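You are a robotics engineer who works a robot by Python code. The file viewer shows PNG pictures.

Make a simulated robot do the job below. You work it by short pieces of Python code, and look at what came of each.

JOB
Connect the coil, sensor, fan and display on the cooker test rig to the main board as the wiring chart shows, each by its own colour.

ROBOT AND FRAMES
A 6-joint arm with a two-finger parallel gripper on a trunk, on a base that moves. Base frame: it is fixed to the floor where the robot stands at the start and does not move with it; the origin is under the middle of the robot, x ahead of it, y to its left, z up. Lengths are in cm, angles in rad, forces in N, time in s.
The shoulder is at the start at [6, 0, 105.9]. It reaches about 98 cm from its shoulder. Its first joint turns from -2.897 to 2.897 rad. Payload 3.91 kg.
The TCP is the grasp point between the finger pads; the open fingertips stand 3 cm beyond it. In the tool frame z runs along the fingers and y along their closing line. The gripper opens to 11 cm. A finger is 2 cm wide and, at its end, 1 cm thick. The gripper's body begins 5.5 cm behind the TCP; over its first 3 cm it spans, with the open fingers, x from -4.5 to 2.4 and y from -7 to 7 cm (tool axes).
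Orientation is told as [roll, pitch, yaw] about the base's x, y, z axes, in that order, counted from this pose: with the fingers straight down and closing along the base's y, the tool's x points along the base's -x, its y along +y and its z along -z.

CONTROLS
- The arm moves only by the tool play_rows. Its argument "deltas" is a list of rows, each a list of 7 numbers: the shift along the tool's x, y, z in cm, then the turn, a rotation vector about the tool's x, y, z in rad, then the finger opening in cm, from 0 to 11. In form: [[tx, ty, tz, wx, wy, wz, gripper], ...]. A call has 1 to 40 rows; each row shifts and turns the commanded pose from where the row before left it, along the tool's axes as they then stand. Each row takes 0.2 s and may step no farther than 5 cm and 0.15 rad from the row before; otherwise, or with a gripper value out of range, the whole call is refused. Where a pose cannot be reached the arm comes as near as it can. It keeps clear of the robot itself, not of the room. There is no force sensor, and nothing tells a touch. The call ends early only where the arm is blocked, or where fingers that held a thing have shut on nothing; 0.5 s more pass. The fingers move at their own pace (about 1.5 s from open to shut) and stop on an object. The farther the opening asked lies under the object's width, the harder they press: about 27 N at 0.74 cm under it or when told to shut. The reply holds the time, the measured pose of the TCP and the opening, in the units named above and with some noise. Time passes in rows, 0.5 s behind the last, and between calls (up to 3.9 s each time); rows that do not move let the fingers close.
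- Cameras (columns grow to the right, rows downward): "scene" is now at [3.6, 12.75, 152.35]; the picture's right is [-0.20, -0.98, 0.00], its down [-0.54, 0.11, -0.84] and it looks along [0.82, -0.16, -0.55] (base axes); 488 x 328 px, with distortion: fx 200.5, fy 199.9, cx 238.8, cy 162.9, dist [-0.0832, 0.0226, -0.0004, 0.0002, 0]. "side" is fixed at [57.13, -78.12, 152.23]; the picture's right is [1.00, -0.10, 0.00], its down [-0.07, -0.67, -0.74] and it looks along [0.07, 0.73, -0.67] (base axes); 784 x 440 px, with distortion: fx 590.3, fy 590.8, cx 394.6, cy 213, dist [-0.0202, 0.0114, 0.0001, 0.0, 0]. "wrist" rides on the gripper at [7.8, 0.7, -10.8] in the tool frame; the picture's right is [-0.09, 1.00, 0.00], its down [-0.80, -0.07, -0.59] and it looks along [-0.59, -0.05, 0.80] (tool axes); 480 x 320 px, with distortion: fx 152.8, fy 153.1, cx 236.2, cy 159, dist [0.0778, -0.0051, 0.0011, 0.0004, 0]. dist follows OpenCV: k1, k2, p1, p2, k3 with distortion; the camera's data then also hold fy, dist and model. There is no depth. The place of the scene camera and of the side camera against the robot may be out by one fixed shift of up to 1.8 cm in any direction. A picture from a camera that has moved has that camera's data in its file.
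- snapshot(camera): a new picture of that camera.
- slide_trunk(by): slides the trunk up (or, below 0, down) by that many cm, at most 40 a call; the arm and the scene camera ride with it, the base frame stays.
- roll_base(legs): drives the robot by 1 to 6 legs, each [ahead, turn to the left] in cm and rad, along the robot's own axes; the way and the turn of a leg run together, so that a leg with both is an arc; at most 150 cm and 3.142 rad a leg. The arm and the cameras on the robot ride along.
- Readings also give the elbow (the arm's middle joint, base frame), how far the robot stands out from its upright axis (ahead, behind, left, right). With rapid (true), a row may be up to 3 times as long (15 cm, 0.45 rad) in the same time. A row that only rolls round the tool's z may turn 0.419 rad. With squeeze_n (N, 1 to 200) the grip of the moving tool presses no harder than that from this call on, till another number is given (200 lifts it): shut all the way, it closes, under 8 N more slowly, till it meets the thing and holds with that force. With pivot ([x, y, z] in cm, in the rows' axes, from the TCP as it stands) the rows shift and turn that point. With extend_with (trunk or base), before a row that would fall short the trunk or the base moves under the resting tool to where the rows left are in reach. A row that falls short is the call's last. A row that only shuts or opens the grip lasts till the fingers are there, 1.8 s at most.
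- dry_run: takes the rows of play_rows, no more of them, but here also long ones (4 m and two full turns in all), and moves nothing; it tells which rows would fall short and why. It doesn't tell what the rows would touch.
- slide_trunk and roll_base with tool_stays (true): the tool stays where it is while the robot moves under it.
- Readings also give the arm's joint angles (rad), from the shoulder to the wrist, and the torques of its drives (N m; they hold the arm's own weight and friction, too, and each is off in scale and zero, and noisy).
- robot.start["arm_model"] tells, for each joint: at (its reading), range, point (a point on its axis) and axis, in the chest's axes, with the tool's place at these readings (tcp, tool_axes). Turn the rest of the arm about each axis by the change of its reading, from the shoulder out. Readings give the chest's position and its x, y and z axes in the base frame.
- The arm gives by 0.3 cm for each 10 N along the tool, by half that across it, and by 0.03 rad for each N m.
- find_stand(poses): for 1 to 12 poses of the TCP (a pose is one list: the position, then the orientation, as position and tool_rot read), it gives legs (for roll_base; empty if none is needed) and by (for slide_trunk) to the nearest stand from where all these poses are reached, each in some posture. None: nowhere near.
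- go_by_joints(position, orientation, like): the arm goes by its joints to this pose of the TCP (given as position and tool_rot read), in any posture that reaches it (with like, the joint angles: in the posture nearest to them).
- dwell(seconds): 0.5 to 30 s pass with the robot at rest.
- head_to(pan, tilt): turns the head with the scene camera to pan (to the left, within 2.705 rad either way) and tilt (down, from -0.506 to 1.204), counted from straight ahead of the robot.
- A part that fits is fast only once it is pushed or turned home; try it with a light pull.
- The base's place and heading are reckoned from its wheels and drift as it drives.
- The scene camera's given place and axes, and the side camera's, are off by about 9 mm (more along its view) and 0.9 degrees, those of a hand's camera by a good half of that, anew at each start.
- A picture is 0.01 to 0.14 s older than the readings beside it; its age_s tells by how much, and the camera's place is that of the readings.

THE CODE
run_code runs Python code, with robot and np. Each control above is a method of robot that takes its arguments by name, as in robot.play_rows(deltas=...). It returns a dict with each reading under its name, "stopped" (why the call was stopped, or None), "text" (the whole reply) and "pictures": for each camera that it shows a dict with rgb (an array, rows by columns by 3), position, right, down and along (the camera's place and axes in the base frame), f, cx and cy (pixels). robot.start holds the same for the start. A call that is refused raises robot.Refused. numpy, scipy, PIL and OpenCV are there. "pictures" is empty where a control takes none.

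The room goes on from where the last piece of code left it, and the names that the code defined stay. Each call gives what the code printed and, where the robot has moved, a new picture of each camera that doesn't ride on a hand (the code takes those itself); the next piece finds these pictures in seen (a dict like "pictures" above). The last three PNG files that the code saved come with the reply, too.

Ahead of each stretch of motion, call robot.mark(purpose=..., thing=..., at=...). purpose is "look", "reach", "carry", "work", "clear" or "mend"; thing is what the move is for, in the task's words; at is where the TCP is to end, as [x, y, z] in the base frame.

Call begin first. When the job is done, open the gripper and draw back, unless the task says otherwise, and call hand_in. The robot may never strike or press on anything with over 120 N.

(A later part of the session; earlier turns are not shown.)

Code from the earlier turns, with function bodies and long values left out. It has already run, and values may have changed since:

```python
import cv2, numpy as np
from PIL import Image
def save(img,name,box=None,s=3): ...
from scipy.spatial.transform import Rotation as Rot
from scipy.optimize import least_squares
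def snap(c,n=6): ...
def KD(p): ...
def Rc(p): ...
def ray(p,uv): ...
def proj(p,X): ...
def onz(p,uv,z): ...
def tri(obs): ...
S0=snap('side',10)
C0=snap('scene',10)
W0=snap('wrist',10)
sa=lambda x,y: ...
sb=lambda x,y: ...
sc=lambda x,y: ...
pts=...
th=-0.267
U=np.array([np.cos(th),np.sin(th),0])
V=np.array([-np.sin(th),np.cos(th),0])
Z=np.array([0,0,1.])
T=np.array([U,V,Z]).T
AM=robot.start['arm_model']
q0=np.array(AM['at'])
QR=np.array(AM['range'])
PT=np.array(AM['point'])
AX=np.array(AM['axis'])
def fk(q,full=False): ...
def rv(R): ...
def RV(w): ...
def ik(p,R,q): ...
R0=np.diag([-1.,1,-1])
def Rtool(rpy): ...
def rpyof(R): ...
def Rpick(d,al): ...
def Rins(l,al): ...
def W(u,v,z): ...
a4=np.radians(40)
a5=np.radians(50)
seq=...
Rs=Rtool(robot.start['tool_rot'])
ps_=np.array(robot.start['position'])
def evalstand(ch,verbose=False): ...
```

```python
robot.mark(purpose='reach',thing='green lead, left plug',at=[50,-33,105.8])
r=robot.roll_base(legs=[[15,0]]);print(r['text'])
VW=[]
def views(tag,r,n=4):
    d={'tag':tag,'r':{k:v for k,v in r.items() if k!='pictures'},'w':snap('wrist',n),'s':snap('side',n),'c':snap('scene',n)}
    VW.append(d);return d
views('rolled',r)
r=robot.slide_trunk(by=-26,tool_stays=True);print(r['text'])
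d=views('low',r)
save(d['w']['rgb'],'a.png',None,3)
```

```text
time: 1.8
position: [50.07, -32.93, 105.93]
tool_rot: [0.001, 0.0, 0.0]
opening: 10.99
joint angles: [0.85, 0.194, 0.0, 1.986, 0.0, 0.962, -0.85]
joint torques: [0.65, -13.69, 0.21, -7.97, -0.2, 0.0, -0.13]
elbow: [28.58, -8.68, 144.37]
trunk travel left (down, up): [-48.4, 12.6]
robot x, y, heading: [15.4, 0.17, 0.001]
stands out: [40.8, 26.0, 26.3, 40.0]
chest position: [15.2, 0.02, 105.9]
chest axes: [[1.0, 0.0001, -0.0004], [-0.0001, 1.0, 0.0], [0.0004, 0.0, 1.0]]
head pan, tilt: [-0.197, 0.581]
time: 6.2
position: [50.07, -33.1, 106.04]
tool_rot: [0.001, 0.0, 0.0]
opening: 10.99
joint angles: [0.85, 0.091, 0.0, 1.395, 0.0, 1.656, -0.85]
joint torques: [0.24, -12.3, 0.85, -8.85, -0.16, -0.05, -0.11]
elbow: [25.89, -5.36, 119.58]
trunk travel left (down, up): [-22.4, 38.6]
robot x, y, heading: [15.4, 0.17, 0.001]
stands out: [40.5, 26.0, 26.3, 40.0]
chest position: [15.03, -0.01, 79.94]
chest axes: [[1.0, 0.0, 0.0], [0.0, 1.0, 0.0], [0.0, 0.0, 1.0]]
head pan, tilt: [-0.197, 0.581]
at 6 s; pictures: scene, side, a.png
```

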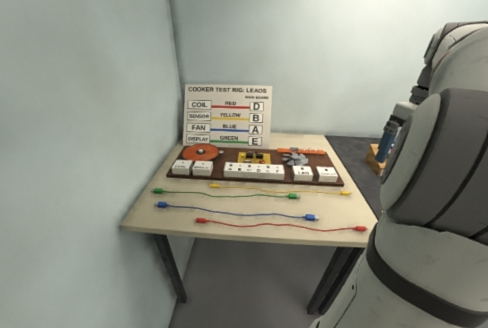

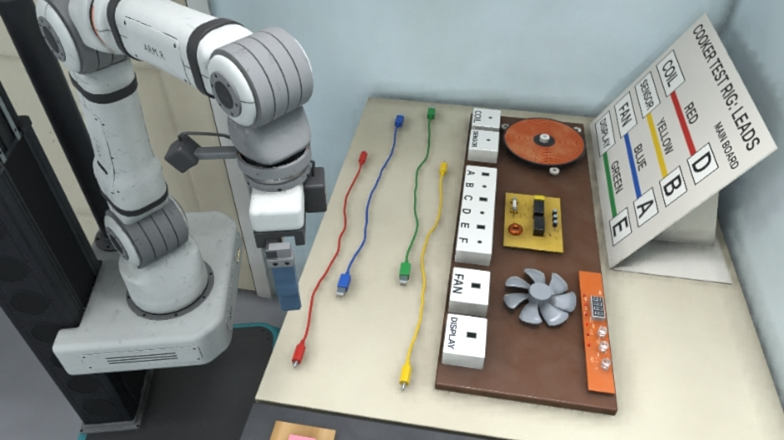

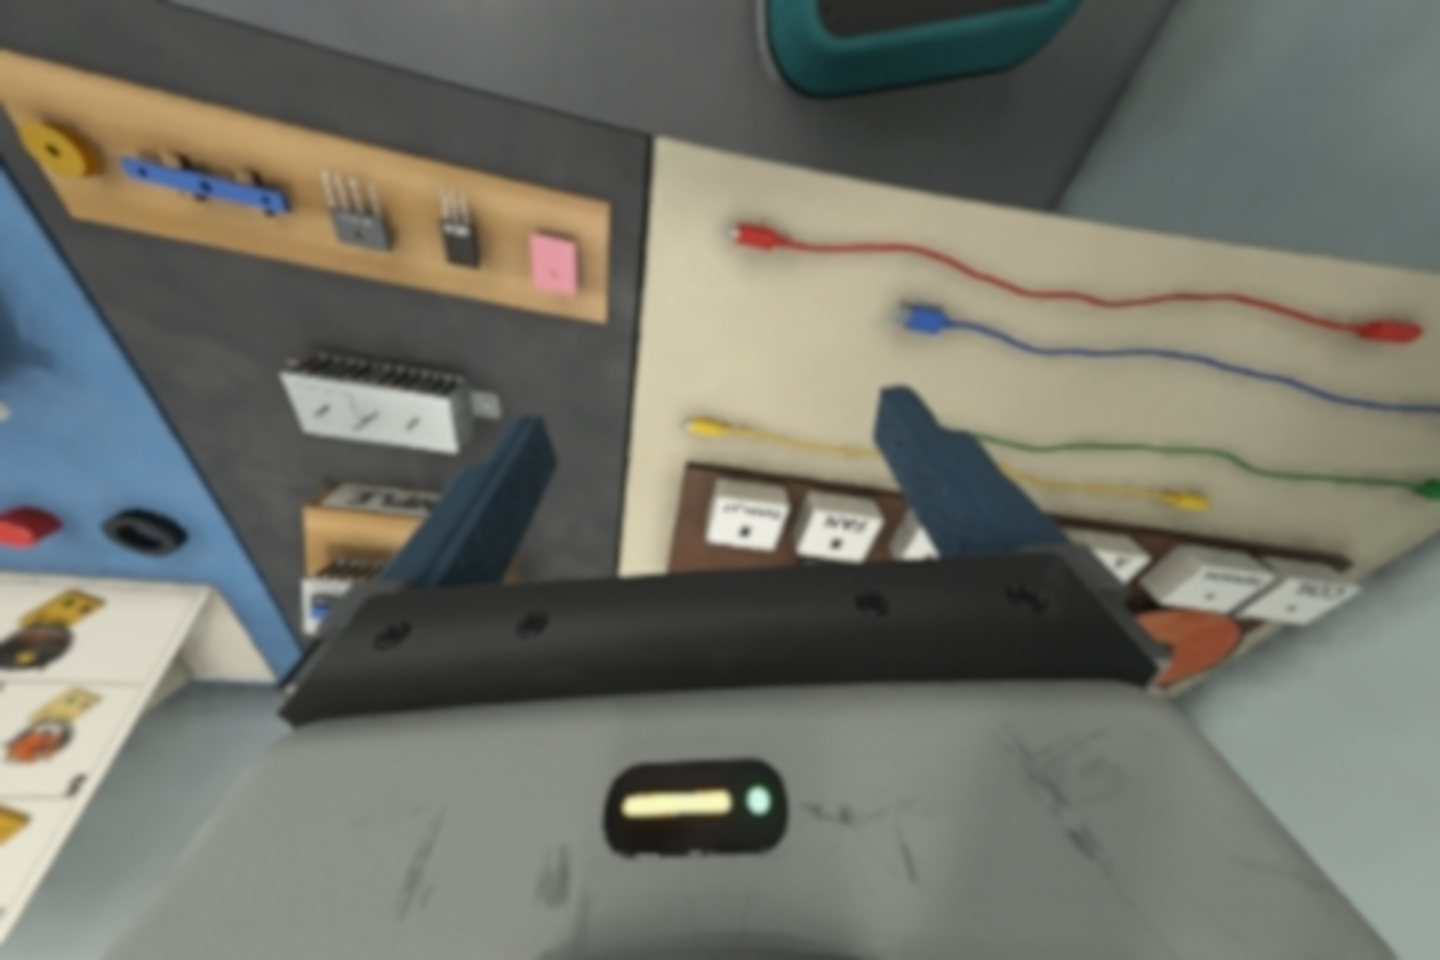

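```python
for r_,w in [(robot.start,W0)]+[(d['r'],d['w']) for d in VW]:
    p,R=fk(np.array(r_['joint angles']))
    print(np.array(r_['position']),w['position'],w['position']-r_['position'],'fk',p,p+r_['chest position'],rpyof(R),w['right'].tolist(),w['along'].tolist())
for d in VW: print(d['c']['position'],d['s']['position'],d['s']['along'].tolist())
print(robot.start['pictures'].keys())
```

```text
[ 34.93 -33.04 105.78] [ 27.17 -32.19 116.55] [-7.76  0.85 10.77] fk [ 34.98  -32.99   -0.029] [ 35.07  -33.02  105.791] [0. 0. 0.] [0.08740000000000002, 0.9962, 0.0003] [0.5926999999999999, -0.0518, -0.8038000000000001]
[ 50.07 -32.93 105.93] [ 42.17 -32.27 116.44] [-7.9   0.66 10.51] fk [ 34.98  -32.99   -0.029] [ 50.18  -32.97  105.871] [0. 0. 0.] [0.0891, 0.996, -0.0009] [0.5903, -0.0535, -0.8055]
[ 50.07 -33.1  106.04] [ 42.22 -32.19 116.6 ] [-7.85  0.91 10.56] fk [ 34.992 -33.004  25.913] [ 50.022 -33.014 105.853] [0. 0. 0.] [0.0885, 0.9961, -0.0023] [0.5914, -0.0544, -0.8046]
[ 18.76  12.76 152.35] [ 57.13 -78.12 152.23] [0.0733, 0.7346, -0.6745]
[ 18.69  12.76 126.44] [ 57.13 -78.12 152.23] [0.0733, 0.7346, -0.6745]
dict_keys(['scene', 'wrist', 'side'])
at 6 s; pictures: none, as the robot has not moved
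```

```python
from scipy.interpolate import CubicSpline, PchipInterpolator
from scipy.spatial.transform import RotationSpline
CH=np.array([15.05,0,79.92])
cur={'p':fk(np.array(r['joint angles']))[0]+CH,'R':R0.copy(),'g':11.0,'q':np.array(r['joint angles'])}
LOG=[]
def plan(wps,vl=3.5,va=0.125,nmin=2,ease=True):
    ps=[cur['p']]+[np.array(w[0],float) for w in wps];Rs=[cur['R']]+[w[1] for w in wps];gs=[cur['g']]+[w[2] for w in wps]
    ts=[0]
    for i in range(1,len(ps)):
        ts.append(ts[-1]+max(np.linalg.norm(ps[i]-ps[i-1])/vl,np.linalg.norm(rv(Rs[i-1].T@Rs[i]))/va,0.05))
    ts=np.array(ts);fp=PchipInterpolator(ts,np.array(ps)@T);
    qs=[Rot.from_matrix(R).as_quat() for R in Rs]
    for i in range(1,len(qs)):
        if qs[i]@qs[i-1]<0: qs[i]=-qs[i]
    fq=PchipInterpolator(ts,np.array(qs))
    tt=np.linspace(0,ts[-1],400);PP=fp(tt);RR=Rot.from_quat(fq(tt))
    ds=np.maximum(np.linalg.norm(np.diff(PP,axis=0),axis=1)/vl,(RR[:-1].inv()*RR[1:]).magnitude()/va)+1e-9
    ss=np.r_[0,np.cumsum(ds)];L=ss[-1]
    n=nmin
    while True:
        i=np.arange(n);sp=np.minimum(1,np.minimum(i+1,n-i)/2.5) if ease else np.ones(n)
        if sp.sum()>=L:break
        n+=1
    tq=np.interp(np.cumsum(sp)/sp.sum()*L,ss,tt);tq[-1]=ts[-1]
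    return [(T@fp(t),Rot.from_quat(fq(t)).as_matrix(),float(np.interp(t,ts,gs))) for t in tq]
def rowsof(path):
    p,R=cur['p'],cur['R'];rows=[]
    for pn,Rn,g in path:
        rows.append([float(x) for x in np.r_[R.T@(pn-p),rv(R.T@Rn),g]]);p,R=pn,Rn
    return rows
def check(path):
    q=cur['q'];mm=9;m6=9;dq=0
    for p,R,g in path:
        qn,e=ik(p-CH,R,q);dq=max(dq,np.abs(qn-q).max());q=qn;mm=min(mm,np.delete(np.minimum(q-QR[:,0],QR[:,1]-q),2).min());m6=min(m6,abs(q[5]))
    return round(float(mm),2),round(float(m6),2),round(float(dq),2)
def run(path,**kw):
    ck=check(path);assert ck[0]>0.02,ck
    assert len(path)<=40,len(path)
    r=robot.play_rows(deltas=rowsof(path),**kw)
    cur['p'],cur['R'],cur['g']=path[-1];cur['q']=np.array(r['joint angles'])
    pf,Rf=fk(cur['q']);r['cmd']=(cur['p'].copy(),cur['R'].copy());r['fk']=(pf+CH,Rf)
    print('rows',len(path),'chk',ck,'t',r['time'],'stopped',r['stopped'],'open',r['opening'],'cmd uvz',cur['p']@T,'\n  read-cmd',(r['position']-cur['p'])@T,'fk-cmd',(pf+CH-cur['p'])@T,'rot',rv(Rtool(r['tool_rot'])@cur['R'].T)@T,'fkrot',rv(Rf@cur['R'].T)@T,'\n  chest',r['chest position'],r['trunk travel left (down, up)'],'tq',r['joint torques'])
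    LOG.append({k:v for k,v in r.items() if k!='pictures'})
    if r['stopped']: print(r['text']); raise RuntimeError('stopped')
    return r
def go(wps,vl=3.5,va=0.125,nmin=2,ease=True,**kw): return run(plan(wps,vl,va,nmin,ease),**kw)
def Rz(a): return RV(Z*a)
def slerp(Ra,Rb,s): return Ra@RV(rv(Ra.T@Rb)*s)
Rg=Rpick(V,a4)
robot.mark(purpose='reach',thing='green lead, left plug',at=list(W(65,47.5,82.5)))
r=go([(W(69,-5,98),Rz(-0.35)@R0,11)]);d=views('w1',r);save(d['w']['rgb'],'a.png',(0,0,480,220),3)
r=go([(W(71,16,94),Rpick(Rz(0.9)@V,np.radians(80)),11)]);d=views('w2',r);save(d['w']['rgb'],'b.png',(0,0,480,220),3)
```

```text
rows 8 chk (0.36, 1.48, 0.12) t 8.2 stopped None open 10.99 cmd uvz [69. -5. 98.] 
  read-cmd [0.008 0.176 0.02 ] fk-cmd [-0.05   0.073 -0.051] rot [-0.003  0.002 -0.001] fkrot [-0.003  0.002 -0.001] 
  chest [15.01, 0.0, 79.95] [-22.4, 38.6] tq [0.8, -14.67, 0.14, -8.31, -0.05, -0.13, -0.14]
rows 8 chk (0.48, 1.48, 0.15) t 10.3 stopped None open 10.99 cmd uvz [71. 16. 94.] 
  read-cmd [ 0.028 -0.086  0.11 ] fk-cmd [-0.001 -0.013 -0.061] rot [0.001 0.004 0.   ] fkrot [ 0.001  0.003 -0.002] 
  chest [15.03, -0.01, 79.95] [-22.4, 38.6] tq [0.4, -18.11, 0.21, -8.33, 0.04, 0.13, -0.12]
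at 10 s; pictures: scene, side, a.png, b.png
```

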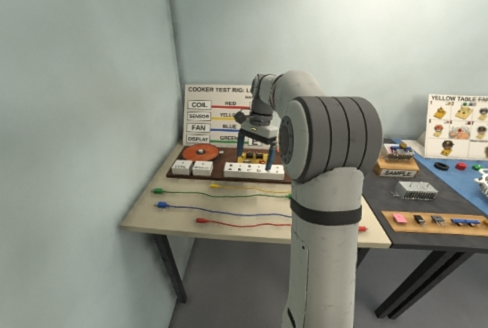

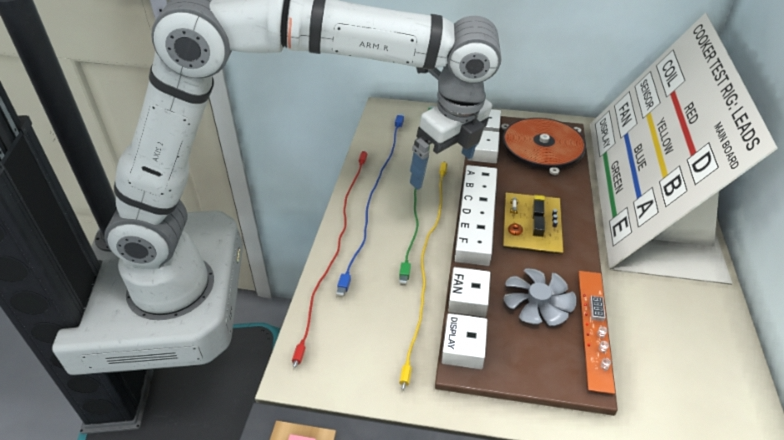

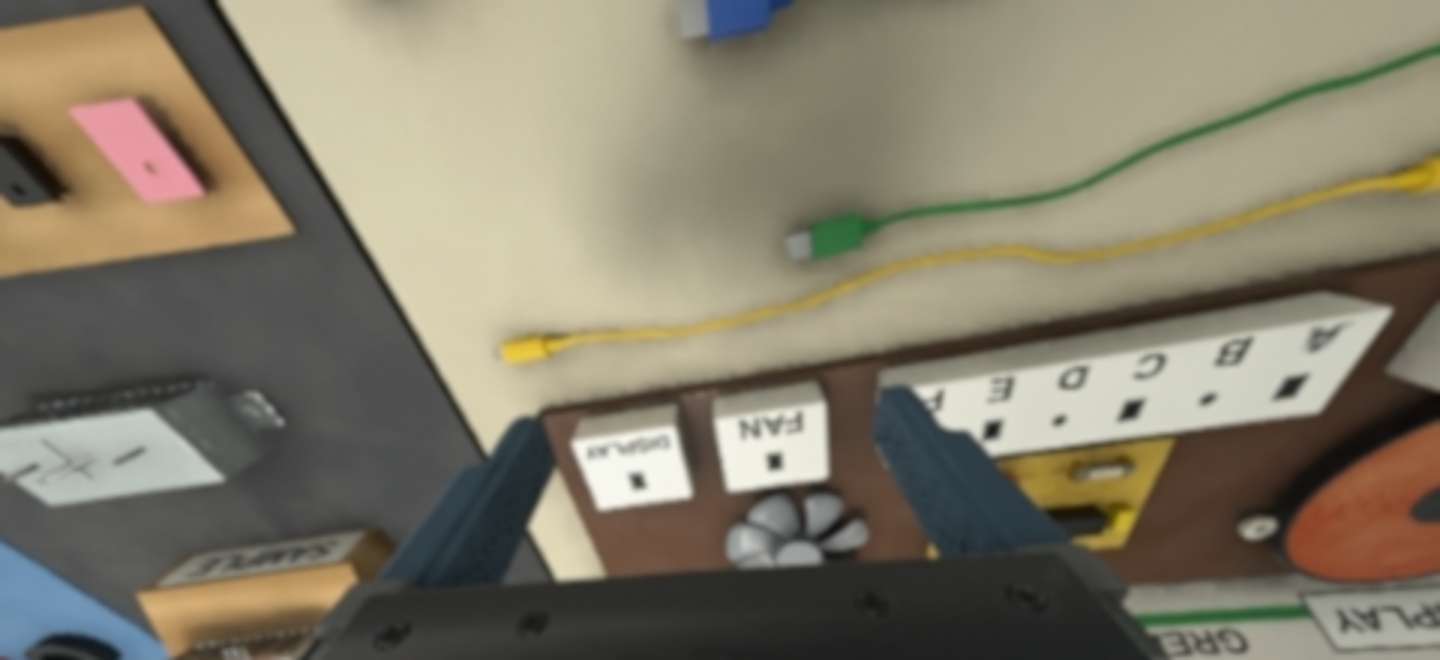

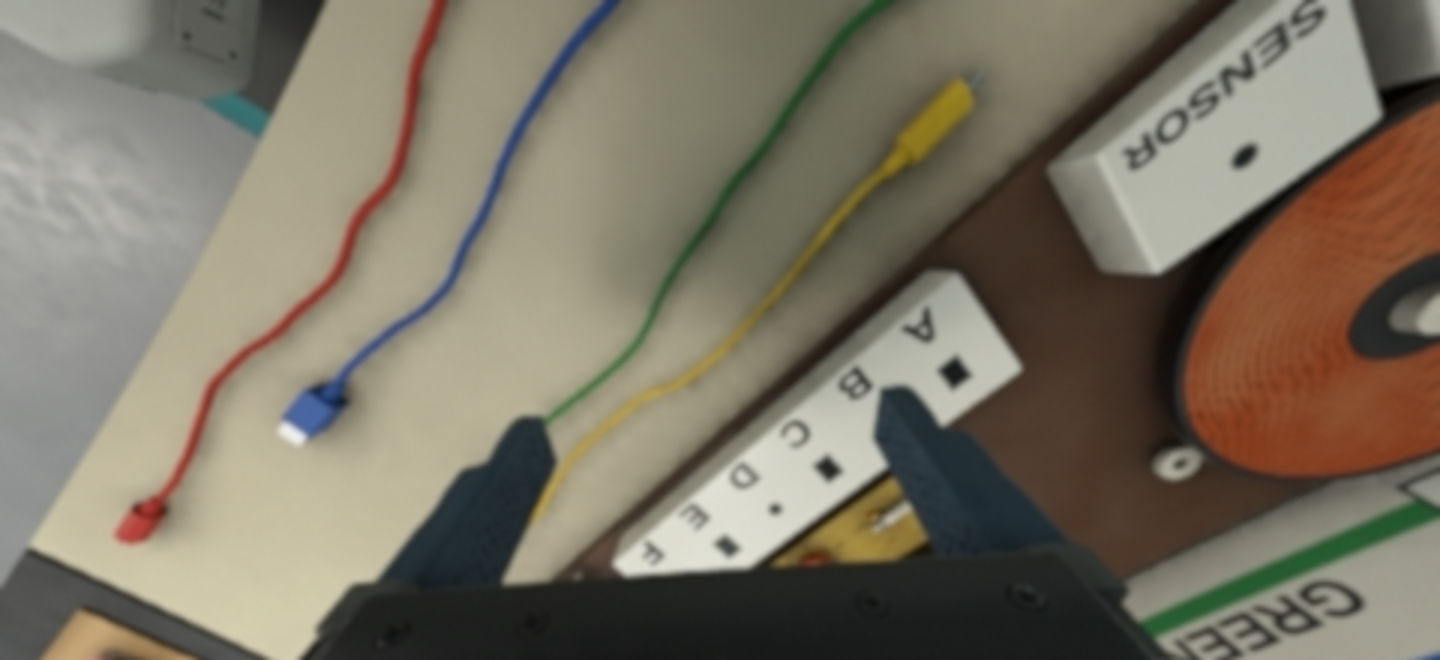

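```python
s3=lambda x,y:((x+.5)/3-.5,(y+.5)/3-.5)
XA,e=tri([(VW[2]['w'],s3(1290,387)),(VW[3]['w'],s3(955,373))]);print(XA@T,e)
assert abs(XA[2]-84.5)<1.5
r=go([(W(68,35,90),Rpick(Rz(0.3)@V,np.radians(54)),7)]);d=views('w3',r);save(d['w']['rgb'],'a.png',(0,0,480,220),3)
r=go([(W(65,45,86),Rg,4)]);d=views('w4',r);save(d['w']['rgb'],'b.png',(0,0,480,220),3)
```

```text
[78.166 24.508 84.275] [0.02, 0.02]
rows 8 chk (0.48, 1.27, 0.1) t 12.4 stopped None open 6.98 cmd uvz [68. 35. 90.] 
  read-cmd [0.15  0.001 0.07 ] fk-cmd [ 0.007  0.035 -0.11 ] rot [-0.001  0.002 -0.002] fkrot [-0.001  0.003 -0.   ] 
  chest [15.03, -0.01, 79.95] [-22.4, 38.6] tq [1.44, -18.54, 0.16, -8.59, 0.56, 0.06, -0.16]
rows 5 chk (0.78, 0.86, 0.13) t 13.8 stopped None open 3.98 cmd uvz [65. 45. 86.] 
  read-cmd [ 0.109 -0.018 -0.01 ] fk-cmd [-0.042 -0.028 -0.096] rot [-0.004 -0.002 -0.004] fkrot [-0.003 -0.001 -0.   ] 
  chest [15.05, -0.02, 79.95] [-22.4, 38.6] tq [0.52, -17.99, 0.18, -8.56, 0.55, 0.27, -0.15]
at 14 s; pictures: scene, side, a.png, b.png
```

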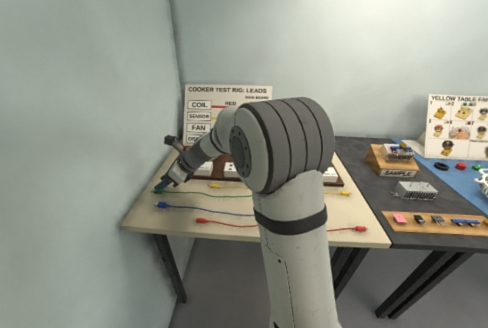

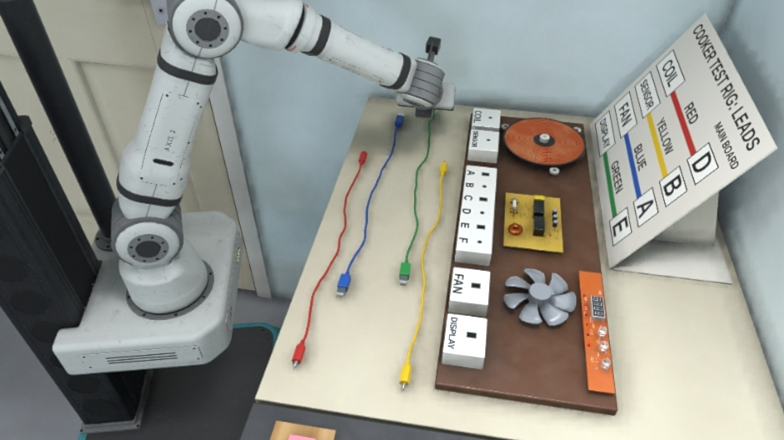

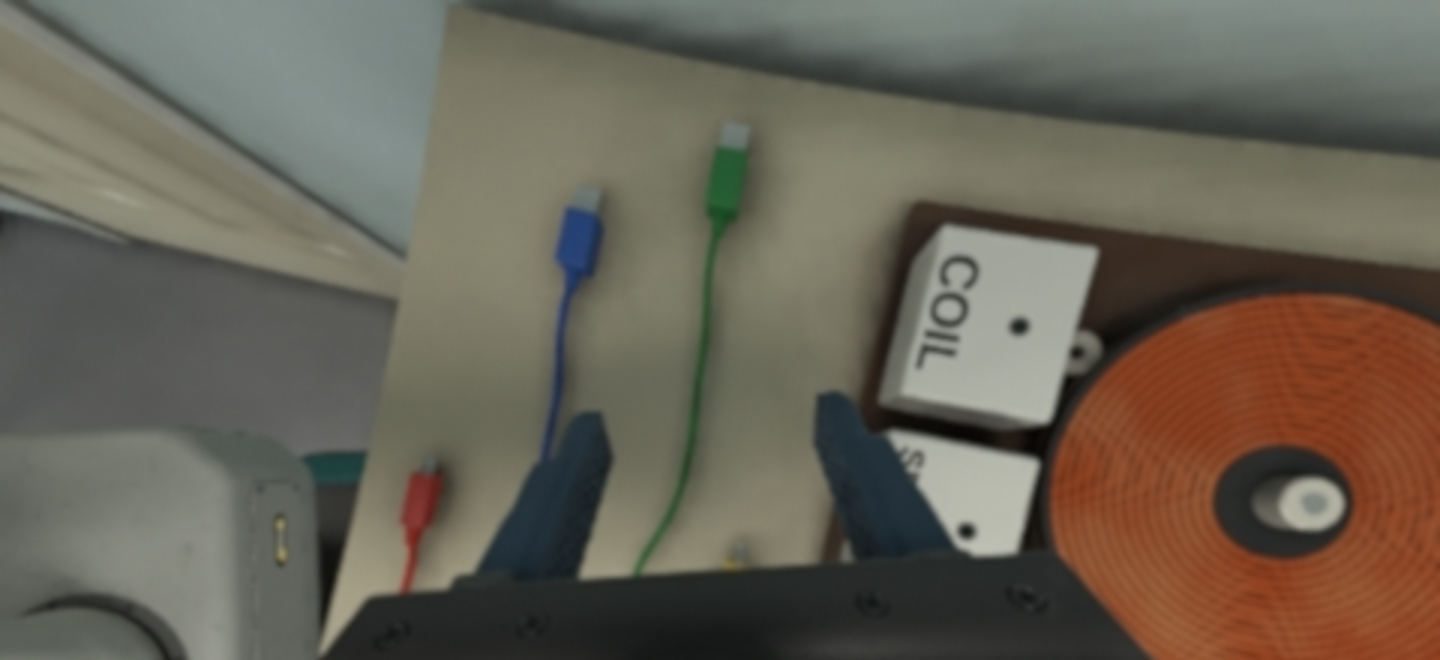

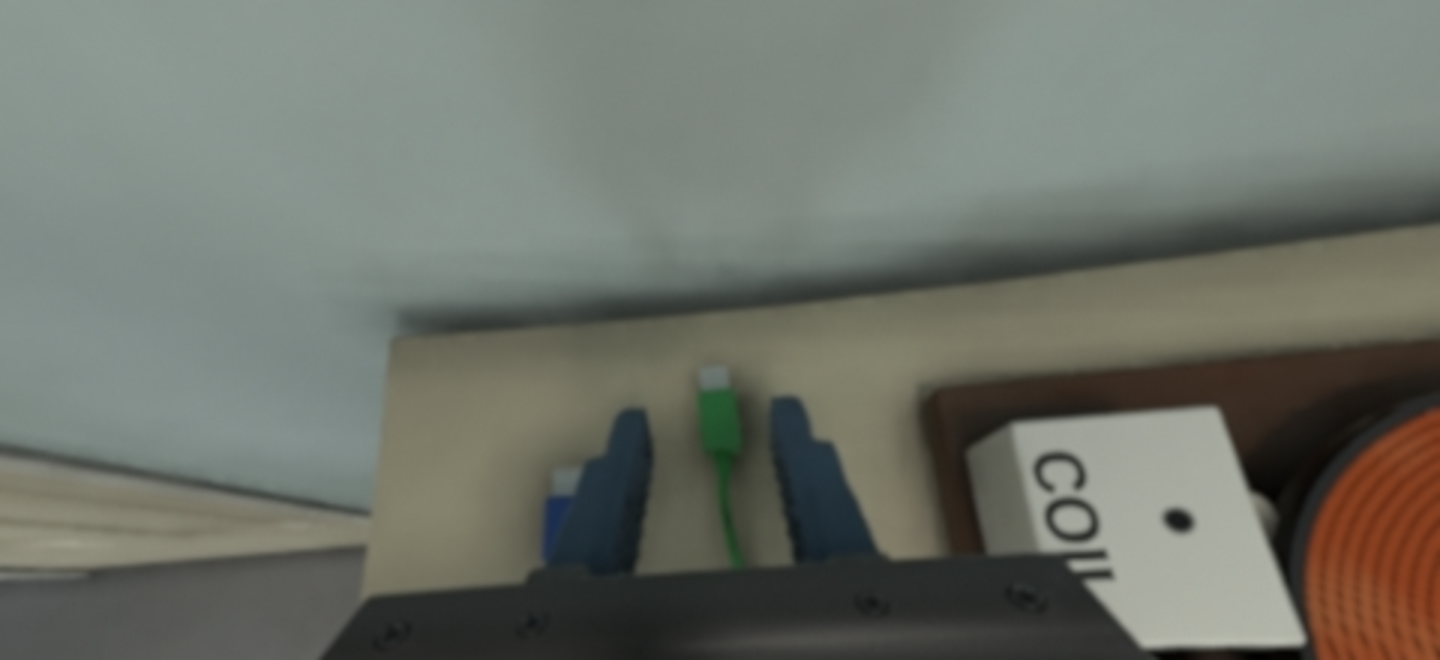

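```python
print(robot.dry_run(deltas=[[0,0,0.1,0,0,0,4]]))
from scipy import ndimage as ndi
def blob(p,uv,rad):
    g=p['f32'].mean(2);x,y=uv
    for it in range(4):
        x0,y0=int(round(x)),int(round(y));R=int(rad+3)
        yy,xx=np.mgrid[y0-R:y0+R+1,x0-R:x0+R+1];s=g[yy,xx];dd=np.hypot(xx-x,yy-y)
        bg=np.median(s[(dd>rad-0.7)&(dd<rad+0.7)]);w=(bg-s)*(dd<=rad);w=np.clip(w-0.12*w.max(),0,None)
        x,y=(w*xx).sum()/w.sum(),(w*yy).sum()/w.sum()
    return np.array([x,y])
D={d['tag']:d for d in VW}
OBS=[] # (tag,cam,name,uv,sigma)
def addblobs(tag,cam,conv,lst,sig=0.15):
    p=S0 if tag=='S0' else D[tag][cam]
    for n,(x,y,rad) in lst.items():
        uv=blob(p,conv(x,y),rad);print(tag,n,uv,uv-conv(x,y));OBS.append((tag,cam,n,uv,sig))
addblobs('low','w',s3,{'DISP':(745,531,4),'FAN':(836,544,4),'SENSOR':(1210,595,3.2),'COIL':(1292,607,3.2)},.25)
addblobs('w1','w',s3,{'DISP':(638,481,5.5),'FAN':(775,461,6),'E':(992,430,6),'D':(1059,420,4.5),'C':(1131,410,7),'B':(1208,399,5),'A':(1290,387,8)})
addblobs('w2','w',s3,{'SENSOR':(1244,156,8),'A':(955,373,8),'C':(828,468,7),'D':(775,509,4.5),'E':(727,546,6)})
addblobs('w3','w',s3,{'COIL':(1019,326,6),'SENSOR':(967,530,5.5)})
addblobs('w4','w',s3,{'COIL':(1178,520,8)})
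addblobs('S0','s',sa,{k:(*pts[k][0],7 if k in('A','C','E','FAN','DISP') else 4.5) for k in list(pts)[:10]},.1)
def zoom(items,name,R=14,s=14,cols=4):
    tiles=[]
    for it in items:
        p,c=it[0],it[1];x0,y0=int(round(c[0]))-R,int(round(c[1]))-R
        a=np.pad(p['f32'],((80,80),(80,80),(0,0)),mode='edge')[y0+80:y0+80+2*R,x0+80:x0+80+2*R]
        a=np.clip((a-a.min())/(a.max()-a.min())*255,0,255).astype(np.uint8)
        a=cv2.resize(a,None,fx=s,fy=s,interpolation=cv2.INTER_CUBIC)
        f=lambda m:tuple(int(round(v)) for v in (np.array(m)-[x0,y0]+.5)*s-.5)
        if len(it)>2:
            for m in it[2]:
                m=np.array(m)
                if m.ndim==1: cv2.drawMarker(a,f(m),(255,0,255),cv2.MARKER_CROSS,9,1)
                else:
                    for i in range(len(m)-1): cv2.line(a,f(m[i]),f(m[i+1]),(255,0,255),1,cv2.LINE_AA)
        cv2.putText(a,f'{x0},{y0} x{s}',(3,14),0,.5,(255,80,0),1);tiles.append(a)
    cols=min(cols,len(tiles))
    while len(tiles)%cols: tiles.append(tiles[0]*0)
    Image.fromarray(np.vstack([np.hstack(tiles[i:i+cols]) for i in range(0,len(tiles),cols)])).save(name)
# nominal hand-eye
HE=[(Rtool(d['r']['tool_rot']).T@(d['w']['position']-d['r']['position']),Rtool(d['r']['tool_rot']).T@Rc(d['w'])) for d in VW]
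Rhe0=Rot.from_matrix([h[1] for h in HE]).mean().as_matrix();the0=np.mean([h[0] for h in HE],0)
for h in HE: print(h[0],rv(Rhe0.T@h[1]))
print(the0,Rhe0.T)
```

```text
{'stopped': None, 'text': 'every row is in reach', 'every row is in reach': '', 'pictures': {}}
low DISP [247.871 176.777] [-0.129  0.11 ]
low FAN [278.25  180.814] [-0.083 -0.186]
low SENSOR [402.912 198.247] [-0.088  0.247]
low COIL [430.058 202.284] [-0.276  0.284]
w1 DISP [212.095 159.927] [-0.238 -0.073]
w1 FAN [257.835 153.369] [-0.165  0.035]
w1 E [330.095 143.157] [-0.238  0.157]
w1 D [352.647 139.757] [-0.02   0.091]
w1 C [376.612 136.246] [-0.055 -0.087]
w1 B [402.183 132.629] [-0.15  -0.038]
w1 A [429.73  128.577] [ 0.064 -0.09 ]
w2 SENSOR [414.427  51.647] [ 0.094 -0.02 ]
w2 A [317.708 123.73 ] [-0.292 -0.27 ]
w2 C [275.607 155.719] [-0.059  0.052]
w2 D [258.011 169.229] [ 0.011 -0.105]
w2 E [241.934 181.645] [-0.066 -0.022]
w3 COIL [339.334 108.365] [0.001 0.031]
w3 SENSOR [321.625 176.718] [-0.375  0.385]
w4 COIL [392.403 173.035] [0.069 0.035]
S0 COIL [489.9   117.207] [0.025 0.082]
S0 SENSOR [487.962 139.51 ] [0.087 0.135]
S0 A [485.034 173.623] [-0.091 -0.002]
S0 B [483.997 185.96 ] [0.122 0.085]
S0 C [482.833 198.782] [-0.042 -0.093]
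S0 D [481.698 212.232] [0.073 0.107]
S0 E [480.477 226.524] [0.102 0.149]
S0 F [479.172 241.446] [0.047 0.071]
S0 FAN [475.43  285.169] [0.055 0.044]
S0 DISP [471.08  334.634] [-0.045  0.009]
[  7.9     0.671 -10.509] [ 0.002 -0.001  0.   ]
[  7.85    0.921 -10.559] [ 0.001 -0.002 -0.001]
[  7.932   0.458 -10.706] [-0.002  0.001 -0.   ]
[  7.975   0.755 -10.566] [-0.001  0.001  0.002]
[  7.791   0.501 -10.571] [-0.001  0.002  0.001]
[  7.647   0.648 -10.764] [ 0.001 -0.001 -0.001]
[  7.849   0.659 -10.612] [[-0.088  0.996  0.001]
 [-0.801 -0.07  -0.594]
 [-0.592 -0.054  0.804]]
at 14 s; pictures: scene, side
```

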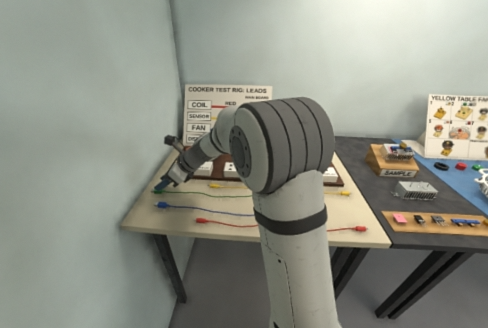

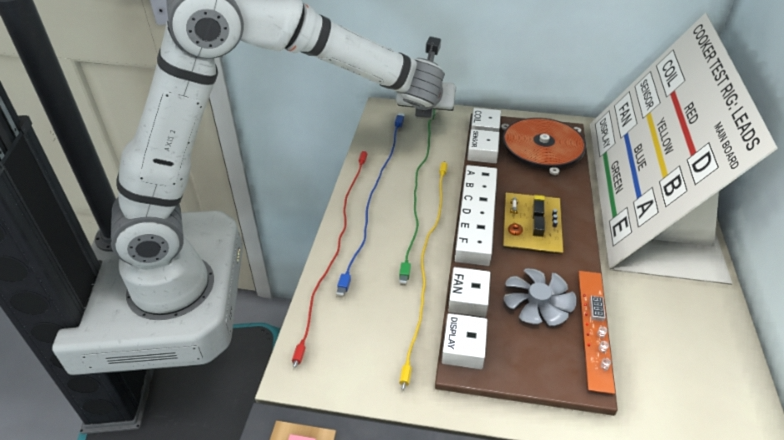

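```python
zoom([(D['w3']['w'],(150,4)),(D['w4']['w'],(130,113)),(S0,(369,97)),(D['low']['w'],(218,46)),(D['w2']['w'],(9,183)),(S0,(256,398)),(D['rolled']['w'],(218,46)),(D['w4']['w'],(311,131))],'a.png',R=12,s=15)
zoom([(D['w1']['w'],(178,148)),(D['w1']['w'],(298,138)),(D['w3']['w'],(196,146)),(D['w3']['w'],(278,140)),(D['w4']['w'],(210,144)),(D['w4']['w'],(262,142))],'b.png',R=16,s=15,cols=3)
zoom([(D['w3']['w'],(243,58)),(D['w4']['w'],(239,138)),(D['w1']['w'],(277,78)),(D['w3']['w'],(193,79))],'c.png',R=22,s=15,cols=2)
```

```text
at 14 s; pictures: a.png, b.png, c.png
```

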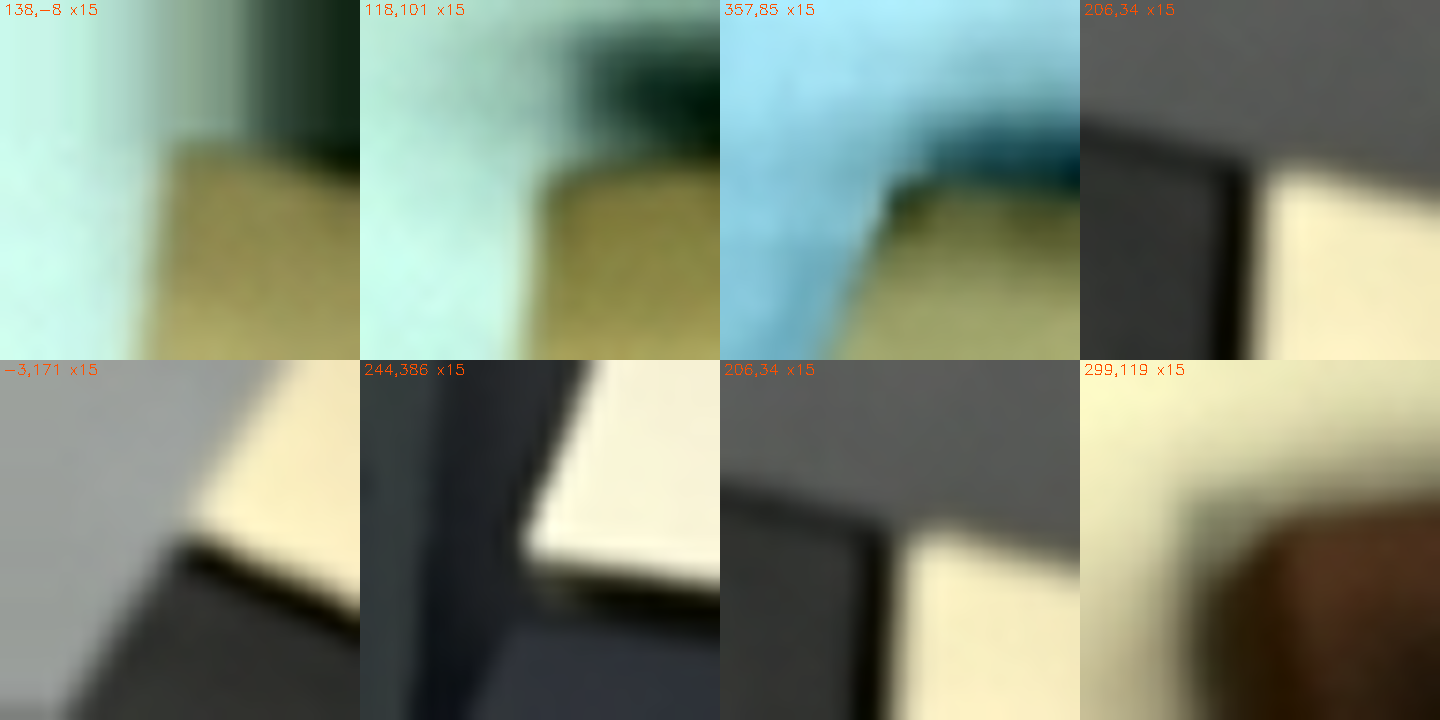

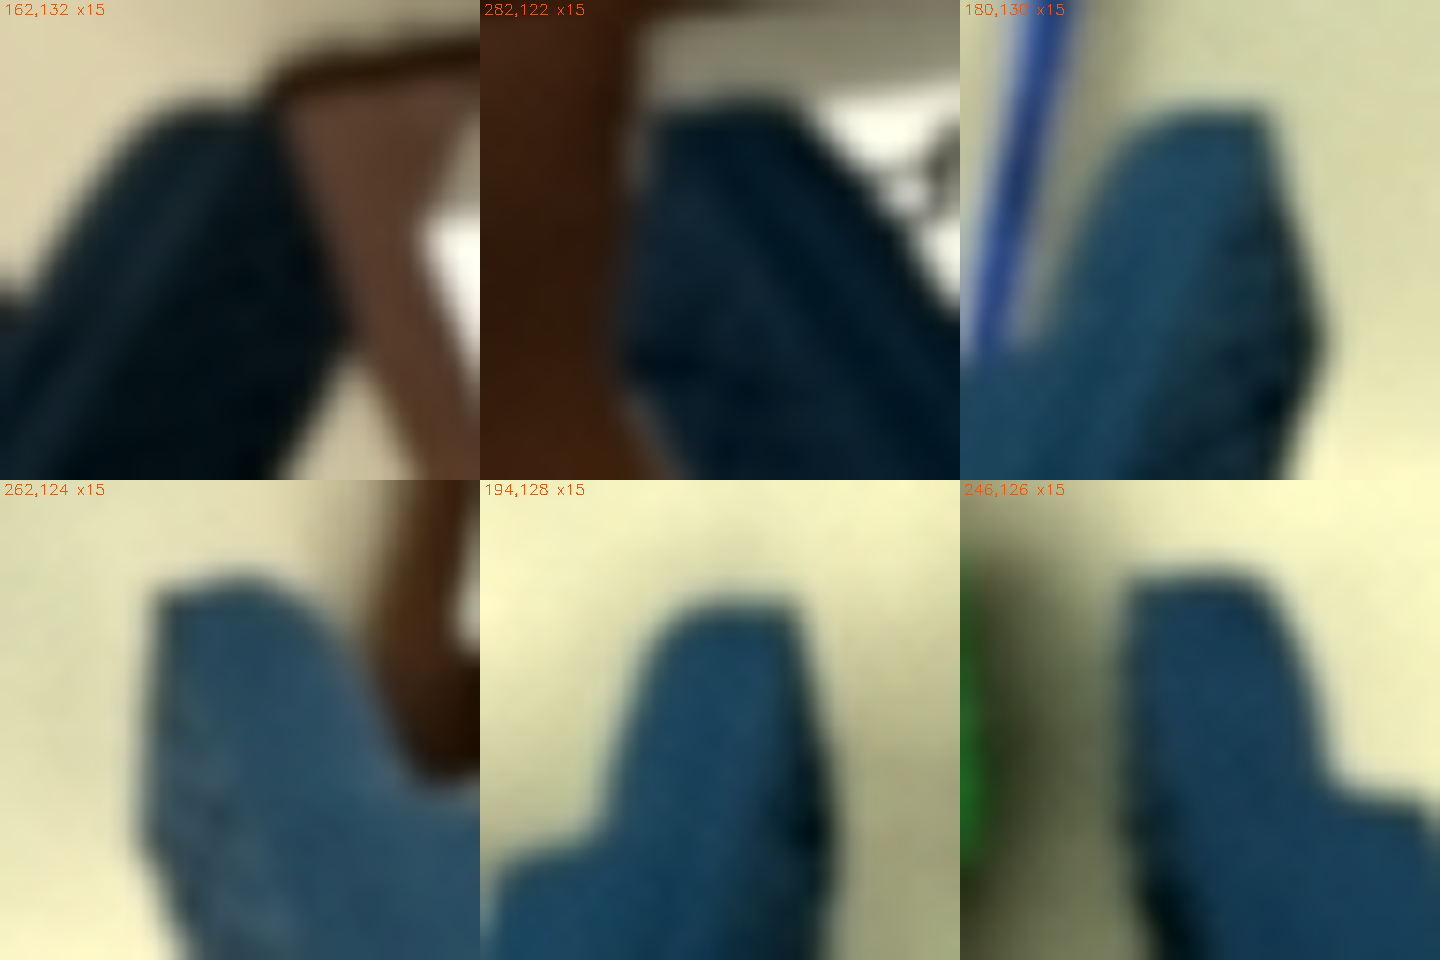

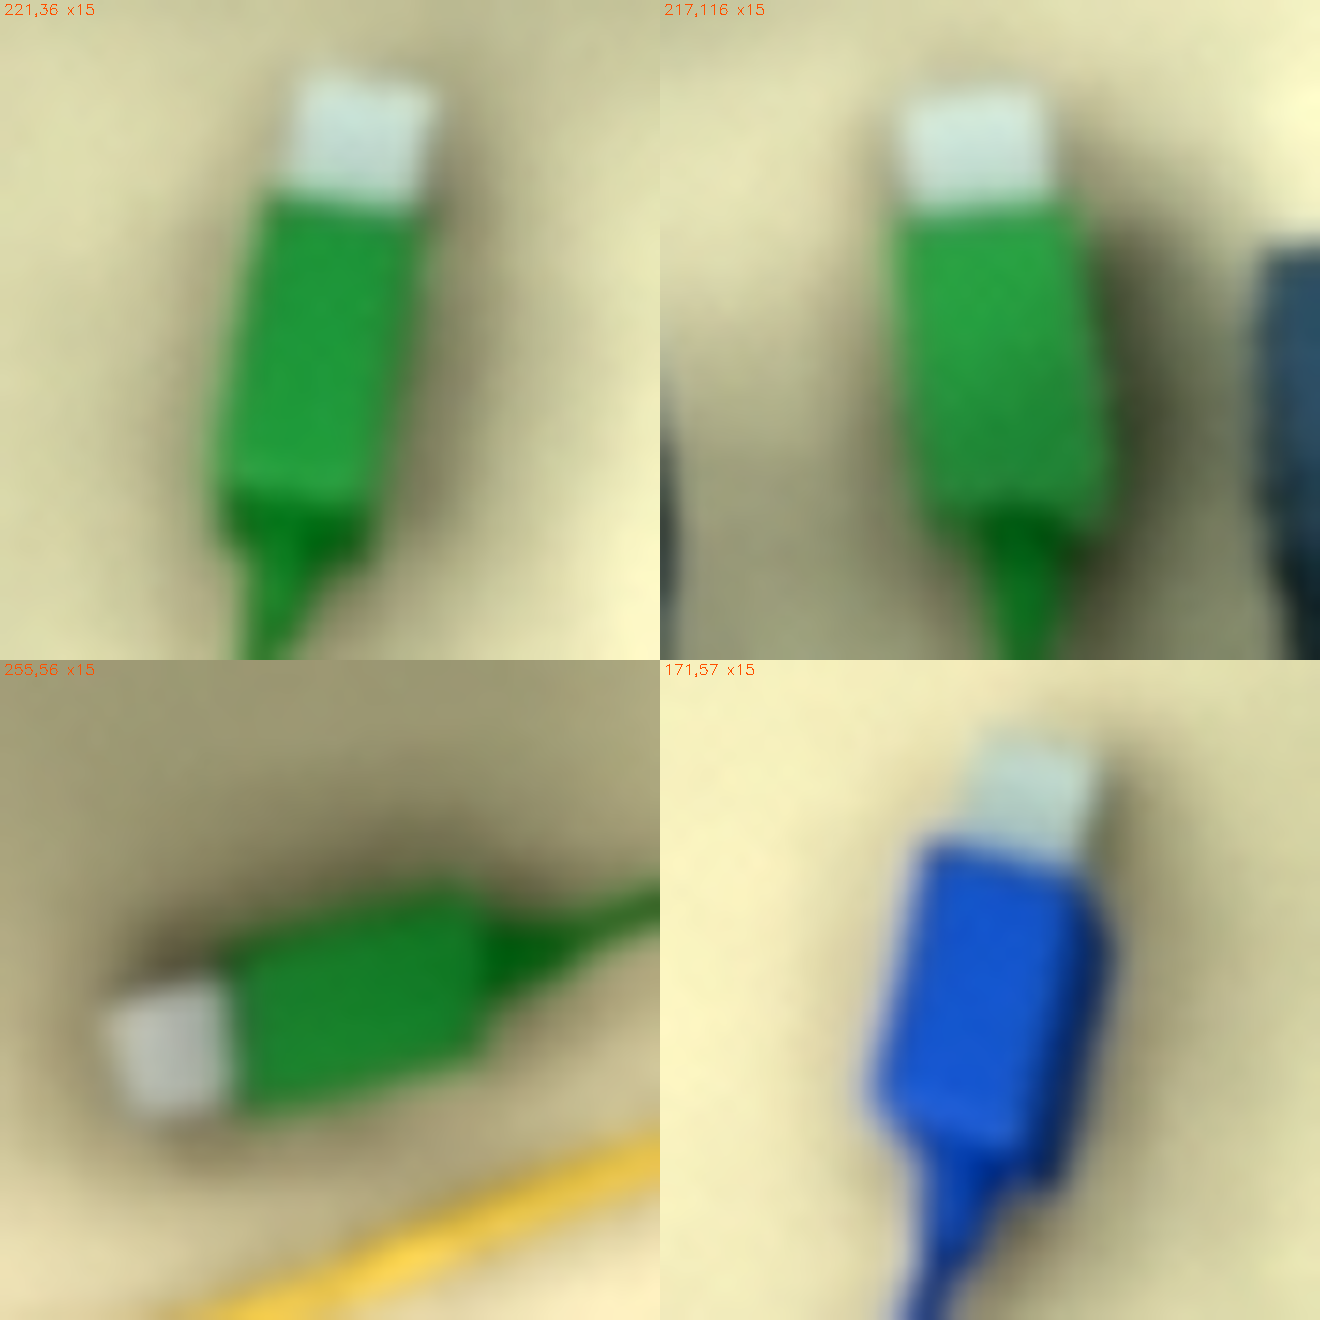

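```python
zz=lambda x0,y0,x,y,s=15,tile=None:np.array([x0+((x%tile if tile else x)+.5)/s-.5,y0+((y%tile if tile else y)+.5)/s-.5])
OBS=[o for o in OBS if not o[2].startswith('tbl')]
OBS+=[('w3','w','tblFL',zz(138,-8,166,135),.4),('w4','w','tblFL',zz(118,101,536-360,178),.4),('S0','s','tblFL',zz(357,85,893-720,180),.4),
('low','w','tblFR',zz(206,34,1265-1080,160),.4),('w2','w','tblFR',zz(-3,171,180,530-360),.4),('S0','s','tblFR',zz(244,386,518-360,558-360),.4)]
FING=[((1,-1),10.99,zz(162,132,258,100)),((-1,-1),10.99,zz(162,132,355,335)),((1,1),10.99,zz(282,122,655-480,108)),((-1,1),10.99,zz(282,122,612-480,365)),
((1,-1),6.98,zz(180,130,1268-960,105)),((-1,-1),6.98,zz(180,130,1330-960,350)),((1,1),6.98,zz(262,124,157,590-480)),((-1,1),6.98,zz(262,124,137,838-480)),
((1,-1),3.98,zz(194,128,797-480,595-480)),((-1,-1),3.98,zz(194,128,842-480,845-480)),((1,1),3.98,zz(246,126,1125-960,575-480)),((-1,1),3.98,zz(246,126,1118-960,830-480))]
the0=np.array([7.8,0.7,-10.8])
SN=['COIL','SENSOR','A','B','C','D','E','F','FAN','DISP']
def pose0(d):
    r=d['r'];pf,Rf=fk(np.array(r['joint angles']));Rr=Rtool(r['tool_rot']);Rw=Rc(d['w'])@Rhe0.T
    R=Rot.from_matrix([Rr,Rw,Rf]).mean([3,1,1]).as_matrix()
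    return 0.5*(pf+CH)+0.25*np.array(r['position'])+0.25*(d['w']['position']-R@the0),R
def mkcam(p,pos,R):
    c=dict(p);c['position']=pos;c['right'],c['down'],c['along']=R.T;return c
LINES=[] # (tag,cam,edge,uv)
CAL={}
def bundle(verbose=True):
    D.update({d['tag']:d for d in VW})
    tags=sorted({o[0] for o in OBS if o[1]=='w'});P0={t:pose0(D[t]) for t in tags}
    def unpack(x):
        c={'the':the0+x[0:3],'Rhe':Rhe0@RV(x[3:6]),'side':mkcam(S0,S0['position']+x[6:9],Rc(S0)@RV(x[9:12])),'pad':x[12:14]}
        u0,yaw,zs=x[14:17];vs=[x[17],x[18]]+[x[19]-i*x[20] for i in range(6)]+[x[21],x[22]]
        X={n:W(u0-yaw*(v-15),v,zs) for n,v in zip(SN,vs)}
        ut,yt,zt,vl,vr=x[23:28];X['tblFL']=W(ut-yt*(vl-15),vl,zt);X['tblFR']=W(ut-yt*(vr-15),vr,zt);X['tblBL']=X['tblFL']+W(45,45*yt,0);X['tblBR']=X['tblFR']+W(45,45*yt,0)
        c['X']=X;c['cam']={};c['pose']={}
        for i,t in enumerate(tags):
            e=x[28+6*i:34+6*i];p=P0[t][0]+e[:3];R=P0[t][1]@RV(e[3:]);c['pose'][t]=(p,R);c['cam'][t]=mkcam(D[t]['w'],p+R@c['the'],R@c['Rhe'])
        c['tc']=mkcam(W0,c['the'],c['Rhe'])
        return c
    def res(x,show=False):
        c=unpack(x);o=[]
        for t,cam,n,uv,sg in OBS:
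            e=proj(c['cam'][t] if cam=='w' else c['side'],c['X'][n])-uv;o+=list(e/sg)
            if show and np.abs(e).max()>1.5*sg:print(t,n,e)
        for (sx,sy),g,uv in FING:
            e=proj(c['tc'],[sx*c['pad'][0],sy*g/2,c['pad'][1]])-uv;o+=list(e/[.3,.4 if sx>0 else 1])
            if show and np.abs(e).max()>.4:print('fing',sx,sy,g,e)
        for t,cam,(a,b),uvs in LINES:
            cc=c['cam'][t] if cam=='w' else c['side'];n=np.cross(c['X'][a]-cc['position'],c['X'][b]-cc['position']);n/=np.linalg.norm(n)
            e=uvs@(Rc(cc).T@n)*cc['f'];o+=list(e/.3/np.sqrt(len(e)/2))
            if show:print('line',t,a,b,len(e),e.mean().round(2),e.std().round(2))
        o+=list(x[0:3]/.4)+list(x[3:6]/.008)+list(x[6:9]/1.2)+list(x[9:12]/.015)+[(x[12]-.92)/.08,(x[13]-2.92)/.08]
        o+=list((x[28:].reshape(-1,6)/[.05,.05,.05,.0012,.0012,.0012]).ravel())
        return np.array(o)
    x=np.r_[np.zeros(12),.92,2.92,78,0,84.3,43,35,24.5,3.5,-2,-11,50,0,79.5,54,-22,np.zeros(6*len(tags))]
    if 'x' in CAL:x[:28]=CAL['x'][:28]
    s=least_squares(res,x,loss='soft_l1',f_scale=2,x_scale='jac');x=s.x;sd=np.sqrt(np.diag(np.linalg.inv(s.jac.T@s.jac)))
    CAL.update(unpack(x));CAL['x']=x
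    if verbose:
        res(x,True);print('cost',s.cost,len(s.fun));print('he',x[:6],sd[:6]);print('side',x[6:12]);print('pad',x[12:14]);print('row',x[14:23],sd[14:23]);print('table',x[23:28],sd[23:28]);print(tags);print(x[28:].reshape(-1,6))
bundle()
def wcam(d):
    if d['tag'] in CAL['cam']: return CAL['cam'][d['tag']]
    p,R=pose0(d);return mkcam(d['w'],p+R@CAL['the'],R@CAL['Rhe'])
def scam(d): c=dict(CAL['side']);c['f32']=d['s']['f32'];c['rgb']=d['s']['rgb'];return c
def tcam(d): return mkcam(d['w'],CAL['the'],CAL['Rhe'])
def addline(t,cam,a,b,rng):
    cc=CAL['cam'][t] if cam=='w' else CAL['side'];A,B=CAL['X'][a],CAL['X'][b];out=[]
    for s in np.linspace(0.02,.98,80):
        X=A+(B-A)*s
        if (X-cc['position'])@cc['along']<0.4*np.linalg.norm(X-cc['position']):continue
        m=proj(cc,X)
        if not(rng[0]<m[0]<rng[2] and rng[1]<m[1]<rng[3]):continue
        tn=proj(cc,X+(B-A)*.002)-m;n=np.array([-tn[1],tn[0]])/np.linalg.norm(tn);k=np.arange(-3.5,3.6,.25);Q=m+np.outer(k,n)
        pr=np.array([ndi.map_coordinates(cc['f32'][...,j],[Q[:,1],Q[:,0]],order=1) for j in range(3)]).T
        g=np.linalg.norm(np.gradient(pr,axis=0),axis=1);g=np.clip(g-.5*g.max(),0,None);uv=m+n*(g@k)/g.sum()
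        dd=Rc(cc).T@ray(cc,uv)[1];out.append(dd/dd[2])
    LINES.append((t,cam,(a,b),np.array(out)))
LINES.clear()
addline('low','w','tblFL','tblFR',(222,0,470,120));addline('w2','w','tblFL','tblFR',(12,60,120,178));addline('w3','w','tblFL','tblFR',(100,105,160,190));addline('w4','w','tblFL','tblFR',(100,118,160,165));addline('S0','s','tblFL','tblFR',(250,105,380,395))
addline('w3','w','tblFL','tblBL',(160,5,470,80));addline('w4','w','tblFL','tblBL',(140,5,470,120));addline('S0','s','tblFL','tblBL',(375,90,465,120))
addline('low','w','tblFR','tblBR',(190,50,230,185));addline('w1','w','tblFR','tblBR',(60,5,170,140));addline('S0','s','tblFR','tblBR',(262,380,470,436))
bundle()
```

```text
fing 1 -1 10.99 [ 0.632 -0.26 ]
fing -1 1 10.99 [0.301 0.497]
fing -1 1 6.98 [-0.05   0.478]
fing -1 -1 3.98 [ 0.414 -0.092]
fing 1 1 3.98 [-0.702  0.195]
cost 16.90387702375778 138
he [ 0.024 -0.042  0.298 -0.002  0.004  0.   ] [0.041 0.027 0.075 0.002 0.001 0.001]
side [-0.103 -0.692 -0.678 -0.003  0.    -0.005]
pad [0.968 2.892]
row [ 78.073   0.005  84.31   43.207  35.21   24.458   3.508  -2.336 -11.353] [0.043 0.001 0.098 0.065 0.053 0.042 0.007 0.042 0.049]
table [ 50.248   0.004  79.515  54.293 -23.321] [0.068 0.001 0.128 0.125 0.083]
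['low', 'w1', 'w2', 'w3', 'w4']
[[ 0.007 -0.019 -0.012  0.    -0.    -0.   ]
 [-0.034  0.021 -0.015  0.     0.     0.   ]
 [ 0.002  0.012  0.015 -0.    -0.     0.   ]
 [ 0.045 -0.    -0.013 -0.    -0.     0.   ]
 [-0.019 -0.012  0.026  0.    -0.    -0.   ]]
fing 1 -1 10.99 [ 0.635 -0.224]
fing -1 1 10.99 [0.321 0.473]
fing -1 1 6.98 [-0.041  0.466]
fing -1 -1 3.98 [ 0.414 -0.074]
fing 1 1 3.98 [-0.717  0.185]
line low tblFL tblFR 54 0.07 0.13
line w2 tblFL tblFR 29 -0.13 0.06
line w3 tblFL tblFR 14 0.1 0.15
line w4 tblFL tblFR 7 -0.07 0.03
line S0 tblFL tblFR 77 -0.07 0.14
line w3 tblFL tblBL 73 -0.0 0.1
line w4 tblFL tblBL 74 -0.07 0.1
line S0 tblFL tblBL 37 -0.16 0.52
line low tblFR tblBR 69 -0.06 0.09
line w1 tblFR tblBR 36 0.01 0.06
line S0 tblFR tblBR 51 -0.1 0.08
cost 23.206883580386656 659
he [ 0.003 -0.033  0.294 -0.     0.003  0.001] [0.036 0.024 0.073 0.002 0.001 0.001]
side [-0.132 -0.714 -0.667 -0.003  0.    -0.004]
pad [0.967 2.898]
row [ 78.066   0.004  84.278  43.213  35.214  24.453   3.509  -2.347 -11.368] [0.041 0.001 0.09  0.062 0.052 0.042 0.006 0.04  0.045]
table [ 50.23    0.003  79.532  54.351 -23.291] [0.05  0.001 0.101 0.092 0.066]
['low', 'w1', 'w2', 'w3', 'w4']
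[[ 0.012 -0.015 -0.005 -0.    -0.    -0.001]
 [-0.043  0.019 -0.018  0.     0.     0.   ]
 [ 0.     0.008  0.012  0.    -0.     0.   ]
 [ 0.057 -0.003 -0.027 -0.     0.     0.   ]
 [-0.022 -0.007  0.039  0.    -0.    -0.   ]]
at 14 s; pictures: none, as the robot has not moved
```

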